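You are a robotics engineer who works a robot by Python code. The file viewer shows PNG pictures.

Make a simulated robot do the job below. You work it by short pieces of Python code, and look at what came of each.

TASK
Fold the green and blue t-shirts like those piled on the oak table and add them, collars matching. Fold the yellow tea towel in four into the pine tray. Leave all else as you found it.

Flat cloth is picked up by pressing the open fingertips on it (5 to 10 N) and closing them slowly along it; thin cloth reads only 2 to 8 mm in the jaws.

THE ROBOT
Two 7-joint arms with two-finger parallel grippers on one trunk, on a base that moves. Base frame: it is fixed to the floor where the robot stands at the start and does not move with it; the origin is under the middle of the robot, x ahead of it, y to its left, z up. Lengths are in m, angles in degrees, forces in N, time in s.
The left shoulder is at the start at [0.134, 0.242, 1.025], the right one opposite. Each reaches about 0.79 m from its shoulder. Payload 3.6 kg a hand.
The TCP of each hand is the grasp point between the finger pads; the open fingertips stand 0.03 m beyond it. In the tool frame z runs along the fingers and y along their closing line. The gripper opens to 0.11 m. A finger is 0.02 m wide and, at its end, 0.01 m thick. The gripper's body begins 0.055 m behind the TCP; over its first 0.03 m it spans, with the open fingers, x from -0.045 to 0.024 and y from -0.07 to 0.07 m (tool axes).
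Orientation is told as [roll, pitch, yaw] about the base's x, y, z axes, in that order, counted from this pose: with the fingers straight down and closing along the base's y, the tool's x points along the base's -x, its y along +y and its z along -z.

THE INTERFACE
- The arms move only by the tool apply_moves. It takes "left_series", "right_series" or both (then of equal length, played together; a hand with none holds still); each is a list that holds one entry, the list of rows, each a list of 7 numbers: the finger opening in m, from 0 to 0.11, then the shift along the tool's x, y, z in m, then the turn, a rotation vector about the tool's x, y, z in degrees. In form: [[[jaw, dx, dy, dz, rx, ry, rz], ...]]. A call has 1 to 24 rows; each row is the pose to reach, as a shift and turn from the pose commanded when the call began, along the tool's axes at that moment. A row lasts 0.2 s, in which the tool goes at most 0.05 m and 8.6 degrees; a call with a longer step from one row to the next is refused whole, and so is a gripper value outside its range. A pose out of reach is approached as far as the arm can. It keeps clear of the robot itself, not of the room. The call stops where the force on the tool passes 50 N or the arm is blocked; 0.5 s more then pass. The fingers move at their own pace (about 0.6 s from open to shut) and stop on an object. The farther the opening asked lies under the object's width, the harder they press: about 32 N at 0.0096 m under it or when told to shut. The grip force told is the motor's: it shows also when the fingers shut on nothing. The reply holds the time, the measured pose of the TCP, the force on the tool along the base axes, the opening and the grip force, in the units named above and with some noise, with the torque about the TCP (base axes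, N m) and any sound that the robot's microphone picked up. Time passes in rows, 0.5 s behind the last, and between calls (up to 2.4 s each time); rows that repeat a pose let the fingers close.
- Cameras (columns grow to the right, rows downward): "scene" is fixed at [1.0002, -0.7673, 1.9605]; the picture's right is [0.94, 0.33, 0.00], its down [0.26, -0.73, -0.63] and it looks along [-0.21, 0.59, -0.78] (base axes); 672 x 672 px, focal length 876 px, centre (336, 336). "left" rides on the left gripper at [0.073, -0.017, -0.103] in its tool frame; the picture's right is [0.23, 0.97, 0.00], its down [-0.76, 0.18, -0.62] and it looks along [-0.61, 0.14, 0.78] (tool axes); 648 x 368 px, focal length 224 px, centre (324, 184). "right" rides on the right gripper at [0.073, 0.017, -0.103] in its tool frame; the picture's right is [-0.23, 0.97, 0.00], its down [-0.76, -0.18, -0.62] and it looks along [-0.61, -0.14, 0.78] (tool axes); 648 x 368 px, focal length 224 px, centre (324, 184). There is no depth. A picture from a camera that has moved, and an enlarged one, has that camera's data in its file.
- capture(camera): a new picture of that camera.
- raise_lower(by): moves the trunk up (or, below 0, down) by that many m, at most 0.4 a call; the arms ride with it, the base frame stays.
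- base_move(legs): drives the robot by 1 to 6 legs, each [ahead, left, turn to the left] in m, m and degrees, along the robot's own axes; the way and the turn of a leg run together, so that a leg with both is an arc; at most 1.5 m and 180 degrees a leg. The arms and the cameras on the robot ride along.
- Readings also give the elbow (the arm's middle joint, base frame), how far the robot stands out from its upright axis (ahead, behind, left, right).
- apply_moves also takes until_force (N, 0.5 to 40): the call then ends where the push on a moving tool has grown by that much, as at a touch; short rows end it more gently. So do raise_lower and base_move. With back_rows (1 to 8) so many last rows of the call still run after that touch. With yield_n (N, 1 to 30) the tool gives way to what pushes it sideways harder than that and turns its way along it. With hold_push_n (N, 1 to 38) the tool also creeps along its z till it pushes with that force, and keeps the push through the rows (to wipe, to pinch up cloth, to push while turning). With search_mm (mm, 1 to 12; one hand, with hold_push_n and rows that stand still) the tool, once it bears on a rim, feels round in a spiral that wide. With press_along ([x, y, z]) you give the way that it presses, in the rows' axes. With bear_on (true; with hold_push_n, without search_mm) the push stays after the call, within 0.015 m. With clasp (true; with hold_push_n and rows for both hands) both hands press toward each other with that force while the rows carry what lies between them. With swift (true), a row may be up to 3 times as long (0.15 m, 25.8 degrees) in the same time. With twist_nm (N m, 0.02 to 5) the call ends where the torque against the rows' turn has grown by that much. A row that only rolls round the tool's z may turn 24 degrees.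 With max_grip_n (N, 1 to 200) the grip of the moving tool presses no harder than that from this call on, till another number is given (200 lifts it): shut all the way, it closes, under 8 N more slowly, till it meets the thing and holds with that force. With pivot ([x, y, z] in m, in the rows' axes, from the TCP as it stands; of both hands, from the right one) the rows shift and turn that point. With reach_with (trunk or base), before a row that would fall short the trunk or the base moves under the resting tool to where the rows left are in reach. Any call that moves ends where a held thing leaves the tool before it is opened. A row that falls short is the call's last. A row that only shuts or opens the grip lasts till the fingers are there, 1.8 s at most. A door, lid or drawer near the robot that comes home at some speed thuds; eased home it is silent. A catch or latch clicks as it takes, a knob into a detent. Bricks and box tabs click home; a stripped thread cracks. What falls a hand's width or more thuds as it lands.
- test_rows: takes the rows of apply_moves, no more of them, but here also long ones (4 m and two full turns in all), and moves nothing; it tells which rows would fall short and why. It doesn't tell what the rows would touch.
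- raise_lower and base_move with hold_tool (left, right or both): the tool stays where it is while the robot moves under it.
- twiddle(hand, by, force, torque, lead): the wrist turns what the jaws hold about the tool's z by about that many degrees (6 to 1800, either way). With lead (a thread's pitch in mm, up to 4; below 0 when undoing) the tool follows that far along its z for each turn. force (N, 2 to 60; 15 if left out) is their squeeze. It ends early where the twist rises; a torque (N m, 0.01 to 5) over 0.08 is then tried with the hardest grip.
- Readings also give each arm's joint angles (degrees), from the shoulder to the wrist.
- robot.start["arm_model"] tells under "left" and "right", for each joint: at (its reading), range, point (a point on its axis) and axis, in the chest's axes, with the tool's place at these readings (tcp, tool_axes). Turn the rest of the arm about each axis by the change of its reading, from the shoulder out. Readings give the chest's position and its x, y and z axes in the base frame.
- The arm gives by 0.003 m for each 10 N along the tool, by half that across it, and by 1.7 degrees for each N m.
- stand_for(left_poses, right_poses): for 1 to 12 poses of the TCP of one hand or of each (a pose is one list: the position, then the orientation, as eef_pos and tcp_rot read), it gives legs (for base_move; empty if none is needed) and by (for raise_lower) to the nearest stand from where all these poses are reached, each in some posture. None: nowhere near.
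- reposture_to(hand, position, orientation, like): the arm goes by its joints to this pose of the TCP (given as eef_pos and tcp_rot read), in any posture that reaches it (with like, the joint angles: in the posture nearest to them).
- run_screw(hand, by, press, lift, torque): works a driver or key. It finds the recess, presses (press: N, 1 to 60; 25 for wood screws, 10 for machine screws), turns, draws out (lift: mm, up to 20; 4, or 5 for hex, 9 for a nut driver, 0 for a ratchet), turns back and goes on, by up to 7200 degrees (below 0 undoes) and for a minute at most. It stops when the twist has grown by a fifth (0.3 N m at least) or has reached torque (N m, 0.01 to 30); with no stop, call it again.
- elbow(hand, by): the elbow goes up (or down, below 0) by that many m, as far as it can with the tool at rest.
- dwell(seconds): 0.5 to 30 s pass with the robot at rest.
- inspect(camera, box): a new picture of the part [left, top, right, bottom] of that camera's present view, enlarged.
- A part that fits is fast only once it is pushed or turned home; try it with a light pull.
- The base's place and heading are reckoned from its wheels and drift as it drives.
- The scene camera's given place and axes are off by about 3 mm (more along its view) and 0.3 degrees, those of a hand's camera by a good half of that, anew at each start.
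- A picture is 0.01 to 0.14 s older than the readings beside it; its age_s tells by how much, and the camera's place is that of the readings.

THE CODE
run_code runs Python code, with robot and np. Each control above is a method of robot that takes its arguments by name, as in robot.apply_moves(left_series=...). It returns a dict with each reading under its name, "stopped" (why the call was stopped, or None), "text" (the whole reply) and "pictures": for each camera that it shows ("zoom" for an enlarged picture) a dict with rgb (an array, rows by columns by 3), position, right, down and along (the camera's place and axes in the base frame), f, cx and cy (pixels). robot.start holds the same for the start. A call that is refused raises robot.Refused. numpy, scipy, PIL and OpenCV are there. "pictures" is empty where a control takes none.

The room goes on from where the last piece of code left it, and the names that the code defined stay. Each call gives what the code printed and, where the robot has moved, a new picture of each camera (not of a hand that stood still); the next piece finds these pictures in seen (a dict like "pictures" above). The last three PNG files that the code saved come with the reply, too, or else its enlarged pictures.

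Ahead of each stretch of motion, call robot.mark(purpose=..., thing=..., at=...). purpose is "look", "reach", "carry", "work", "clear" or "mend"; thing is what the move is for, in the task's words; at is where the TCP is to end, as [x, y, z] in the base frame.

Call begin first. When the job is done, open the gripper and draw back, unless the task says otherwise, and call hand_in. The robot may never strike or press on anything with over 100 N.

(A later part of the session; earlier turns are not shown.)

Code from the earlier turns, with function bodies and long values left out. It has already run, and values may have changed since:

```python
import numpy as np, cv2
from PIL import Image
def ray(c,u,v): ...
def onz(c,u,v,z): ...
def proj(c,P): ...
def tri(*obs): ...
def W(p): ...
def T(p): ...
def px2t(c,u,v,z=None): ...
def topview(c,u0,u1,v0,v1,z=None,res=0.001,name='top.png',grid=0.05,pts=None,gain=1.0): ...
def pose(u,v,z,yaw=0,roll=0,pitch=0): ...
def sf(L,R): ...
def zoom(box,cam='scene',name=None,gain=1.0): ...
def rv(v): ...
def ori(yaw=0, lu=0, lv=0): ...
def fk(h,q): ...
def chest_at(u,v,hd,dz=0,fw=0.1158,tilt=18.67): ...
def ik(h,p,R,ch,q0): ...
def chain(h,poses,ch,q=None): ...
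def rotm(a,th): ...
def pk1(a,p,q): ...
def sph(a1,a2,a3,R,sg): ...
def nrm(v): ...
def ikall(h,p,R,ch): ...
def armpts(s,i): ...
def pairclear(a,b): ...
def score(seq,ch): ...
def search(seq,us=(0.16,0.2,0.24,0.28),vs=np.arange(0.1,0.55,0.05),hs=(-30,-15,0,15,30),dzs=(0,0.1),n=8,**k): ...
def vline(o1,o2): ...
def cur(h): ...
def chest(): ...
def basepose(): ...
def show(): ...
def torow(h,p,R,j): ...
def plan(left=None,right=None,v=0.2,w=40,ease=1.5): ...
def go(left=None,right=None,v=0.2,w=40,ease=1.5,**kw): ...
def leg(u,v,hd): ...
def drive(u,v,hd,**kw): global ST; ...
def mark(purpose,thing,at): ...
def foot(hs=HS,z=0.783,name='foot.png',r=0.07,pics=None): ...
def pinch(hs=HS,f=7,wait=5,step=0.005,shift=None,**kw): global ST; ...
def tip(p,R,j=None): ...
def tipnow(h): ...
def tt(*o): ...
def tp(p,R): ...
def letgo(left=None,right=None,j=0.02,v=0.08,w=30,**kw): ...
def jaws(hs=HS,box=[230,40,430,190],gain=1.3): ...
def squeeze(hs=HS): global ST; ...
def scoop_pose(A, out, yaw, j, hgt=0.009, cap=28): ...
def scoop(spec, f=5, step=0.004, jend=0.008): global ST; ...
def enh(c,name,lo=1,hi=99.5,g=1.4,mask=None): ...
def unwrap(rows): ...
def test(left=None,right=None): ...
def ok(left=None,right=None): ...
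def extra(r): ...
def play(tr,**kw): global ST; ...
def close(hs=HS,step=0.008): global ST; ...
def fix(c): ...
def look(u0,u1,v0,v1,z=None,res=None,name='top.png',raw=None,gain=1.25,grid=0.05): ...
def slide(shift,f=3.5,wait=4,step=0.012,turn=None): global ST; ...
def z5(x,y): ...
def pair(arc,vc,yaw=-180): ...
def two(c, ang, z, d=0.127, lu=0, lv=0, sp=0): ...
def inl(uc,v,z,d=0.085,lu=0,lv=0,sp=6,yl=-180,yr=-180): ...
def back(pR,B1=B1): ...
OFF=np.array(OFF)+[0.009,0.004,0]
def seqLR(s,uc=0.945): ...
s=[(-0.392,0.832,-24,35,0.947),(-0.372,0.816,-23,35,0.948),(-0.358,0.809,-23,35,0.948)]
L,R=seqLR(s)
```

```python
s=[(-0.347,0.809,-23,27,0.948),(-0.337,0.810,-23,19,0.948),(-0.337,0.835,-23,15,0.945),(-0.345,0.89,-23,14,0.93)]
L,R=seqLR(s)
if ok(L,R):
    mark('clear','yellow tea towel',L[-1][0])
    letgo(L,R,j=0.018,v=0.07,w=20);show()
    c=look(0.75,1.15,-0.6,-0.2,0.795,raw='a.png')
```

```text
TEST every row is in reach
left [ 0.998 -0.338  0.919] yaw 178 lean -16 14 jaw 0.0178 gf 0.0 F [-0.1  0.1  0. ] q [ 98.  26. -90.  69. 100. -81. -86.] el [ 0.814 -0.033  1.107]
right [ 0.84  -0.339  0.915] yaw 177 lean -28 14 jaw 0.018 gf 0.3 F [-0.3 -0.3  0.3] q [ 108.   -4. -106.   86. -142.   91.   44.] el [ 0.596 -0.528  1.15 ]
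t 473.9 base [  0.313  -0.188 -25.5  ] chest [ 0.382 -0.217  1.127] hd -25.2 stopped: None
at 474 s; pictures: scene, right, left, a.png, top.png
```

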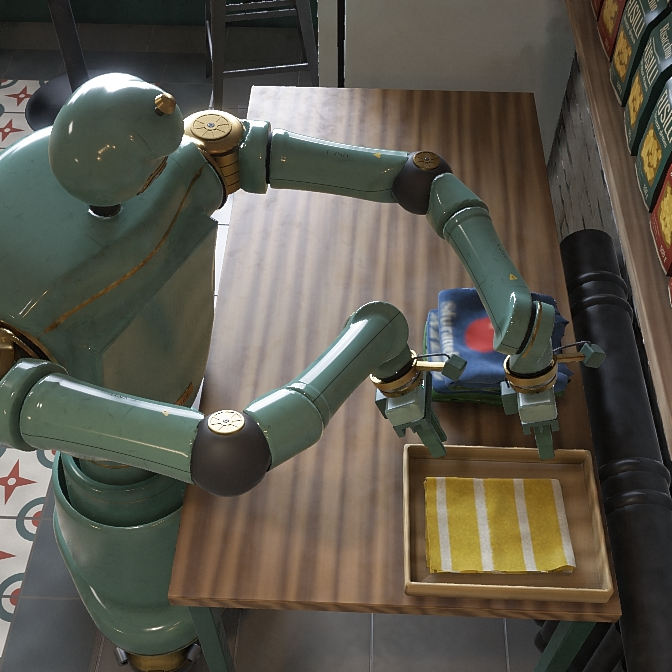

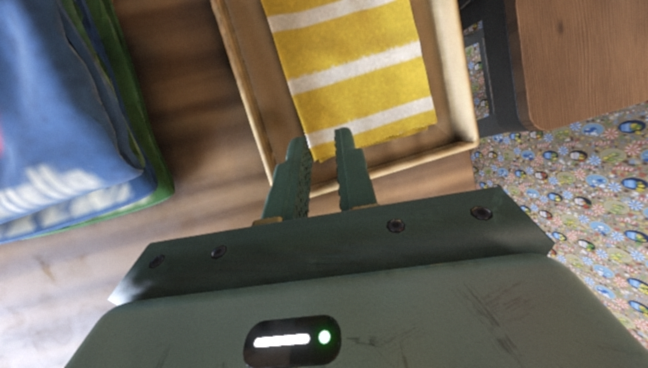

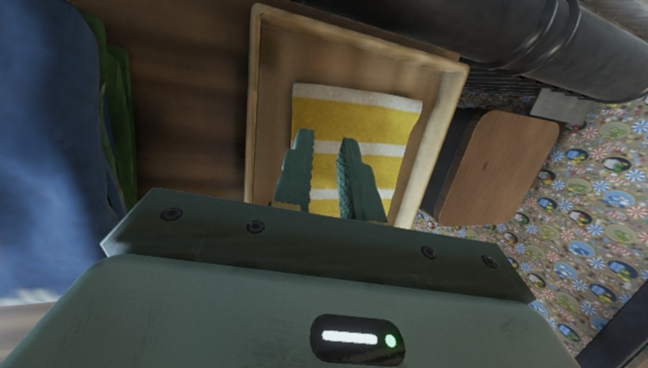

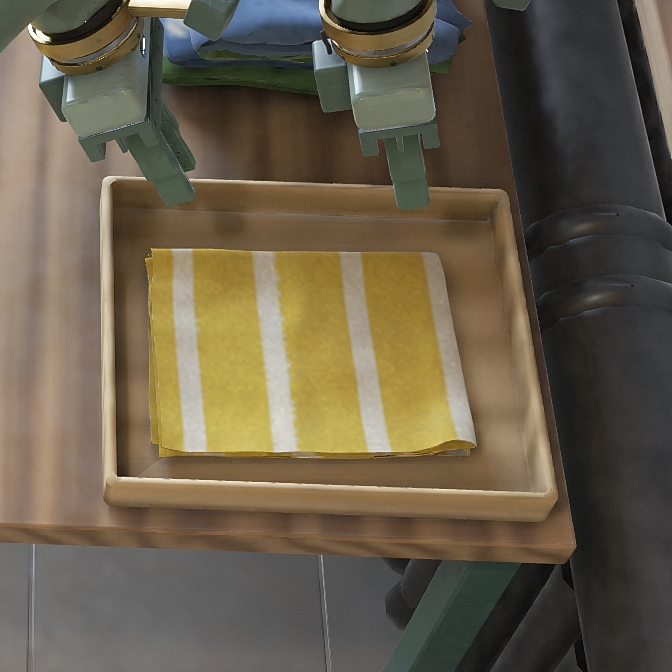

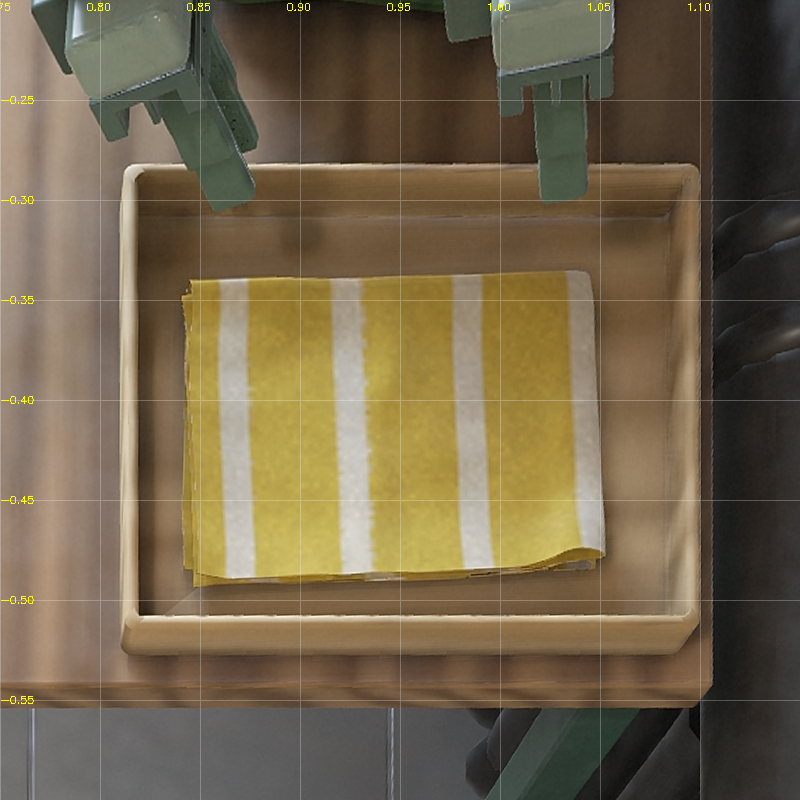

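```python
L=[tip([0.95,-0.32,0.98],ori(-178,-15,10),0.05),tip([0.75,-0.16,1.02],ori(-160,-10,0),0.11)]
R=[tip([0.79,-0.37,0.97],ori(-178,-25,10),0.05),tip([0.67,-0.46,1.01],ori(-160,-10,0),0.11)]
if ok(L,R):
    mark('clear','yellow tea towel',L[-1][0])
    go(L,R,v=0.18,w=35);show()
    zoom([385,270,635,620],'scene','b.png')
    zoom([410,265,580,435],'scene','a.png')
    Image.fromarray(np.hstack([robot.start['pictures']['scene']['rgb'],robot.capture(camera='scene')['pictures']['scene']['rgb']]).astype(np.uint8)).save('cmp.png')
```

```text
TEST every row is in reach
left [ 0.744 -0.162  1.05 ] yaw -160 lean -10 -1 jaw 0.1078 gf 0.1 F [-0.4  0.1  0.4] q [ 137.   51. -102.  135.  141. -109.  -19.] el [0.761 0.121 1.243]
right [ 0.663 -0.459  1.038] yaw -160 lean -10 -0 jaw 0.1099 gf 0.0 F [-0.3  0.2  0.4] q [ 123.   35.  -93.  120. -111.  101.    9.] el [ 0.459 -0.693  1.22 ]
t 476.8 base [  0.313  -0.188 -25.5  ] chest [ 0.382 -0.217  1.128] hd -25.2 stopped: None
at 477 s; pictures: scene, right, left, b.png, a.png, cmp.png
```

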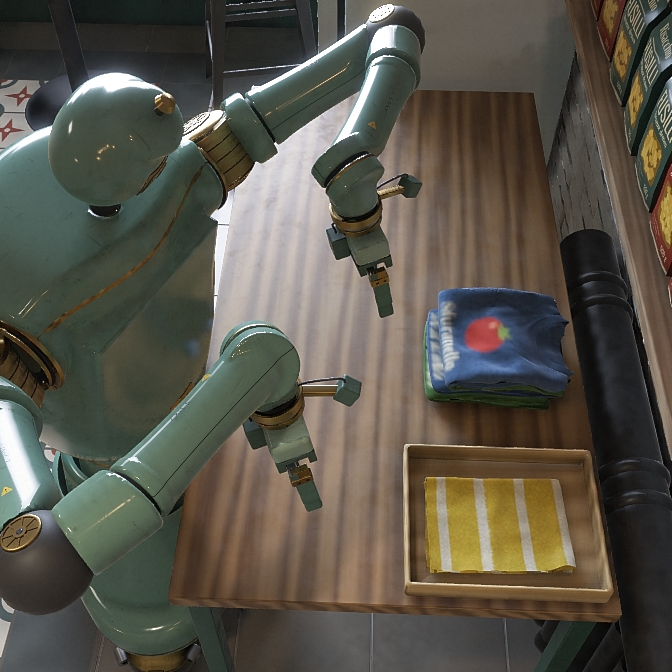

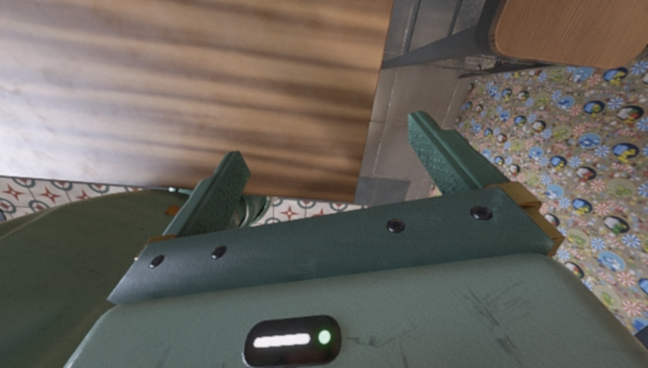

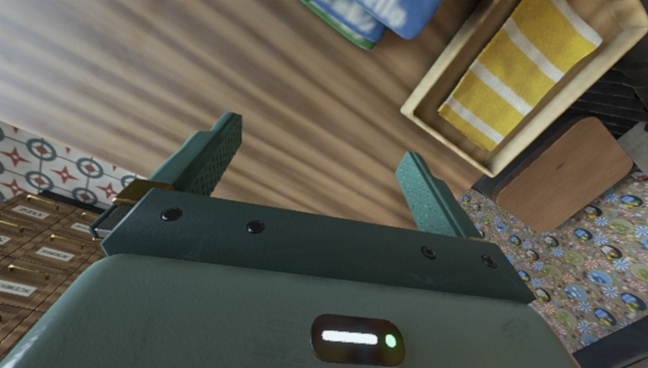

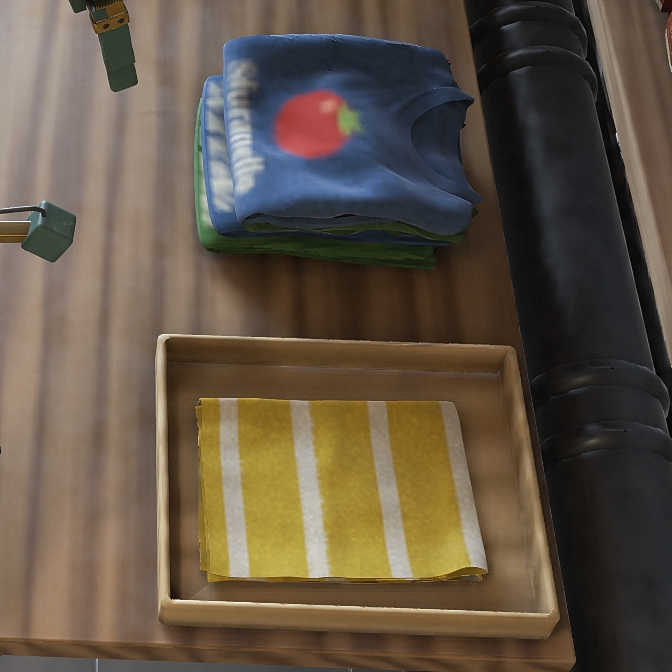

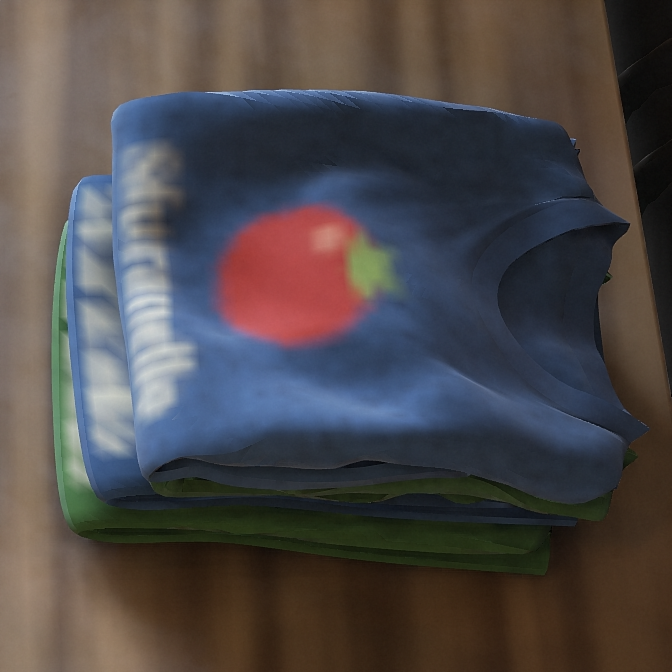

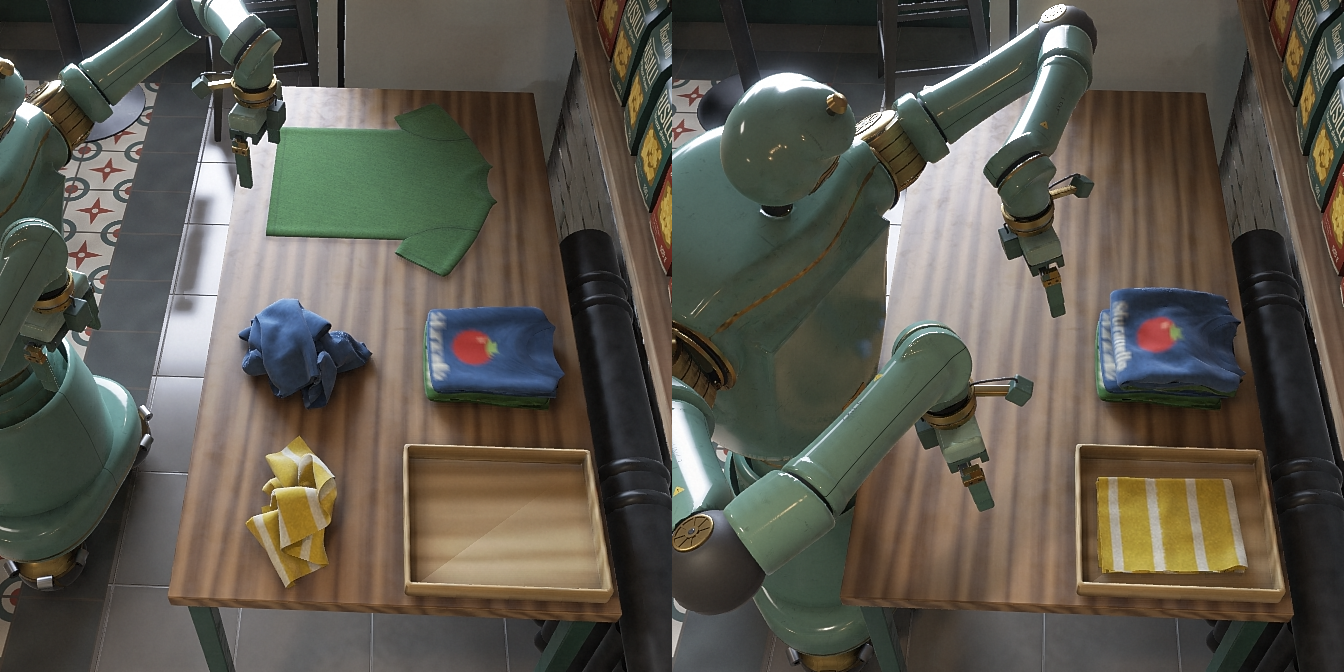

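Request:
hand_in()

```text
Handed in.
```

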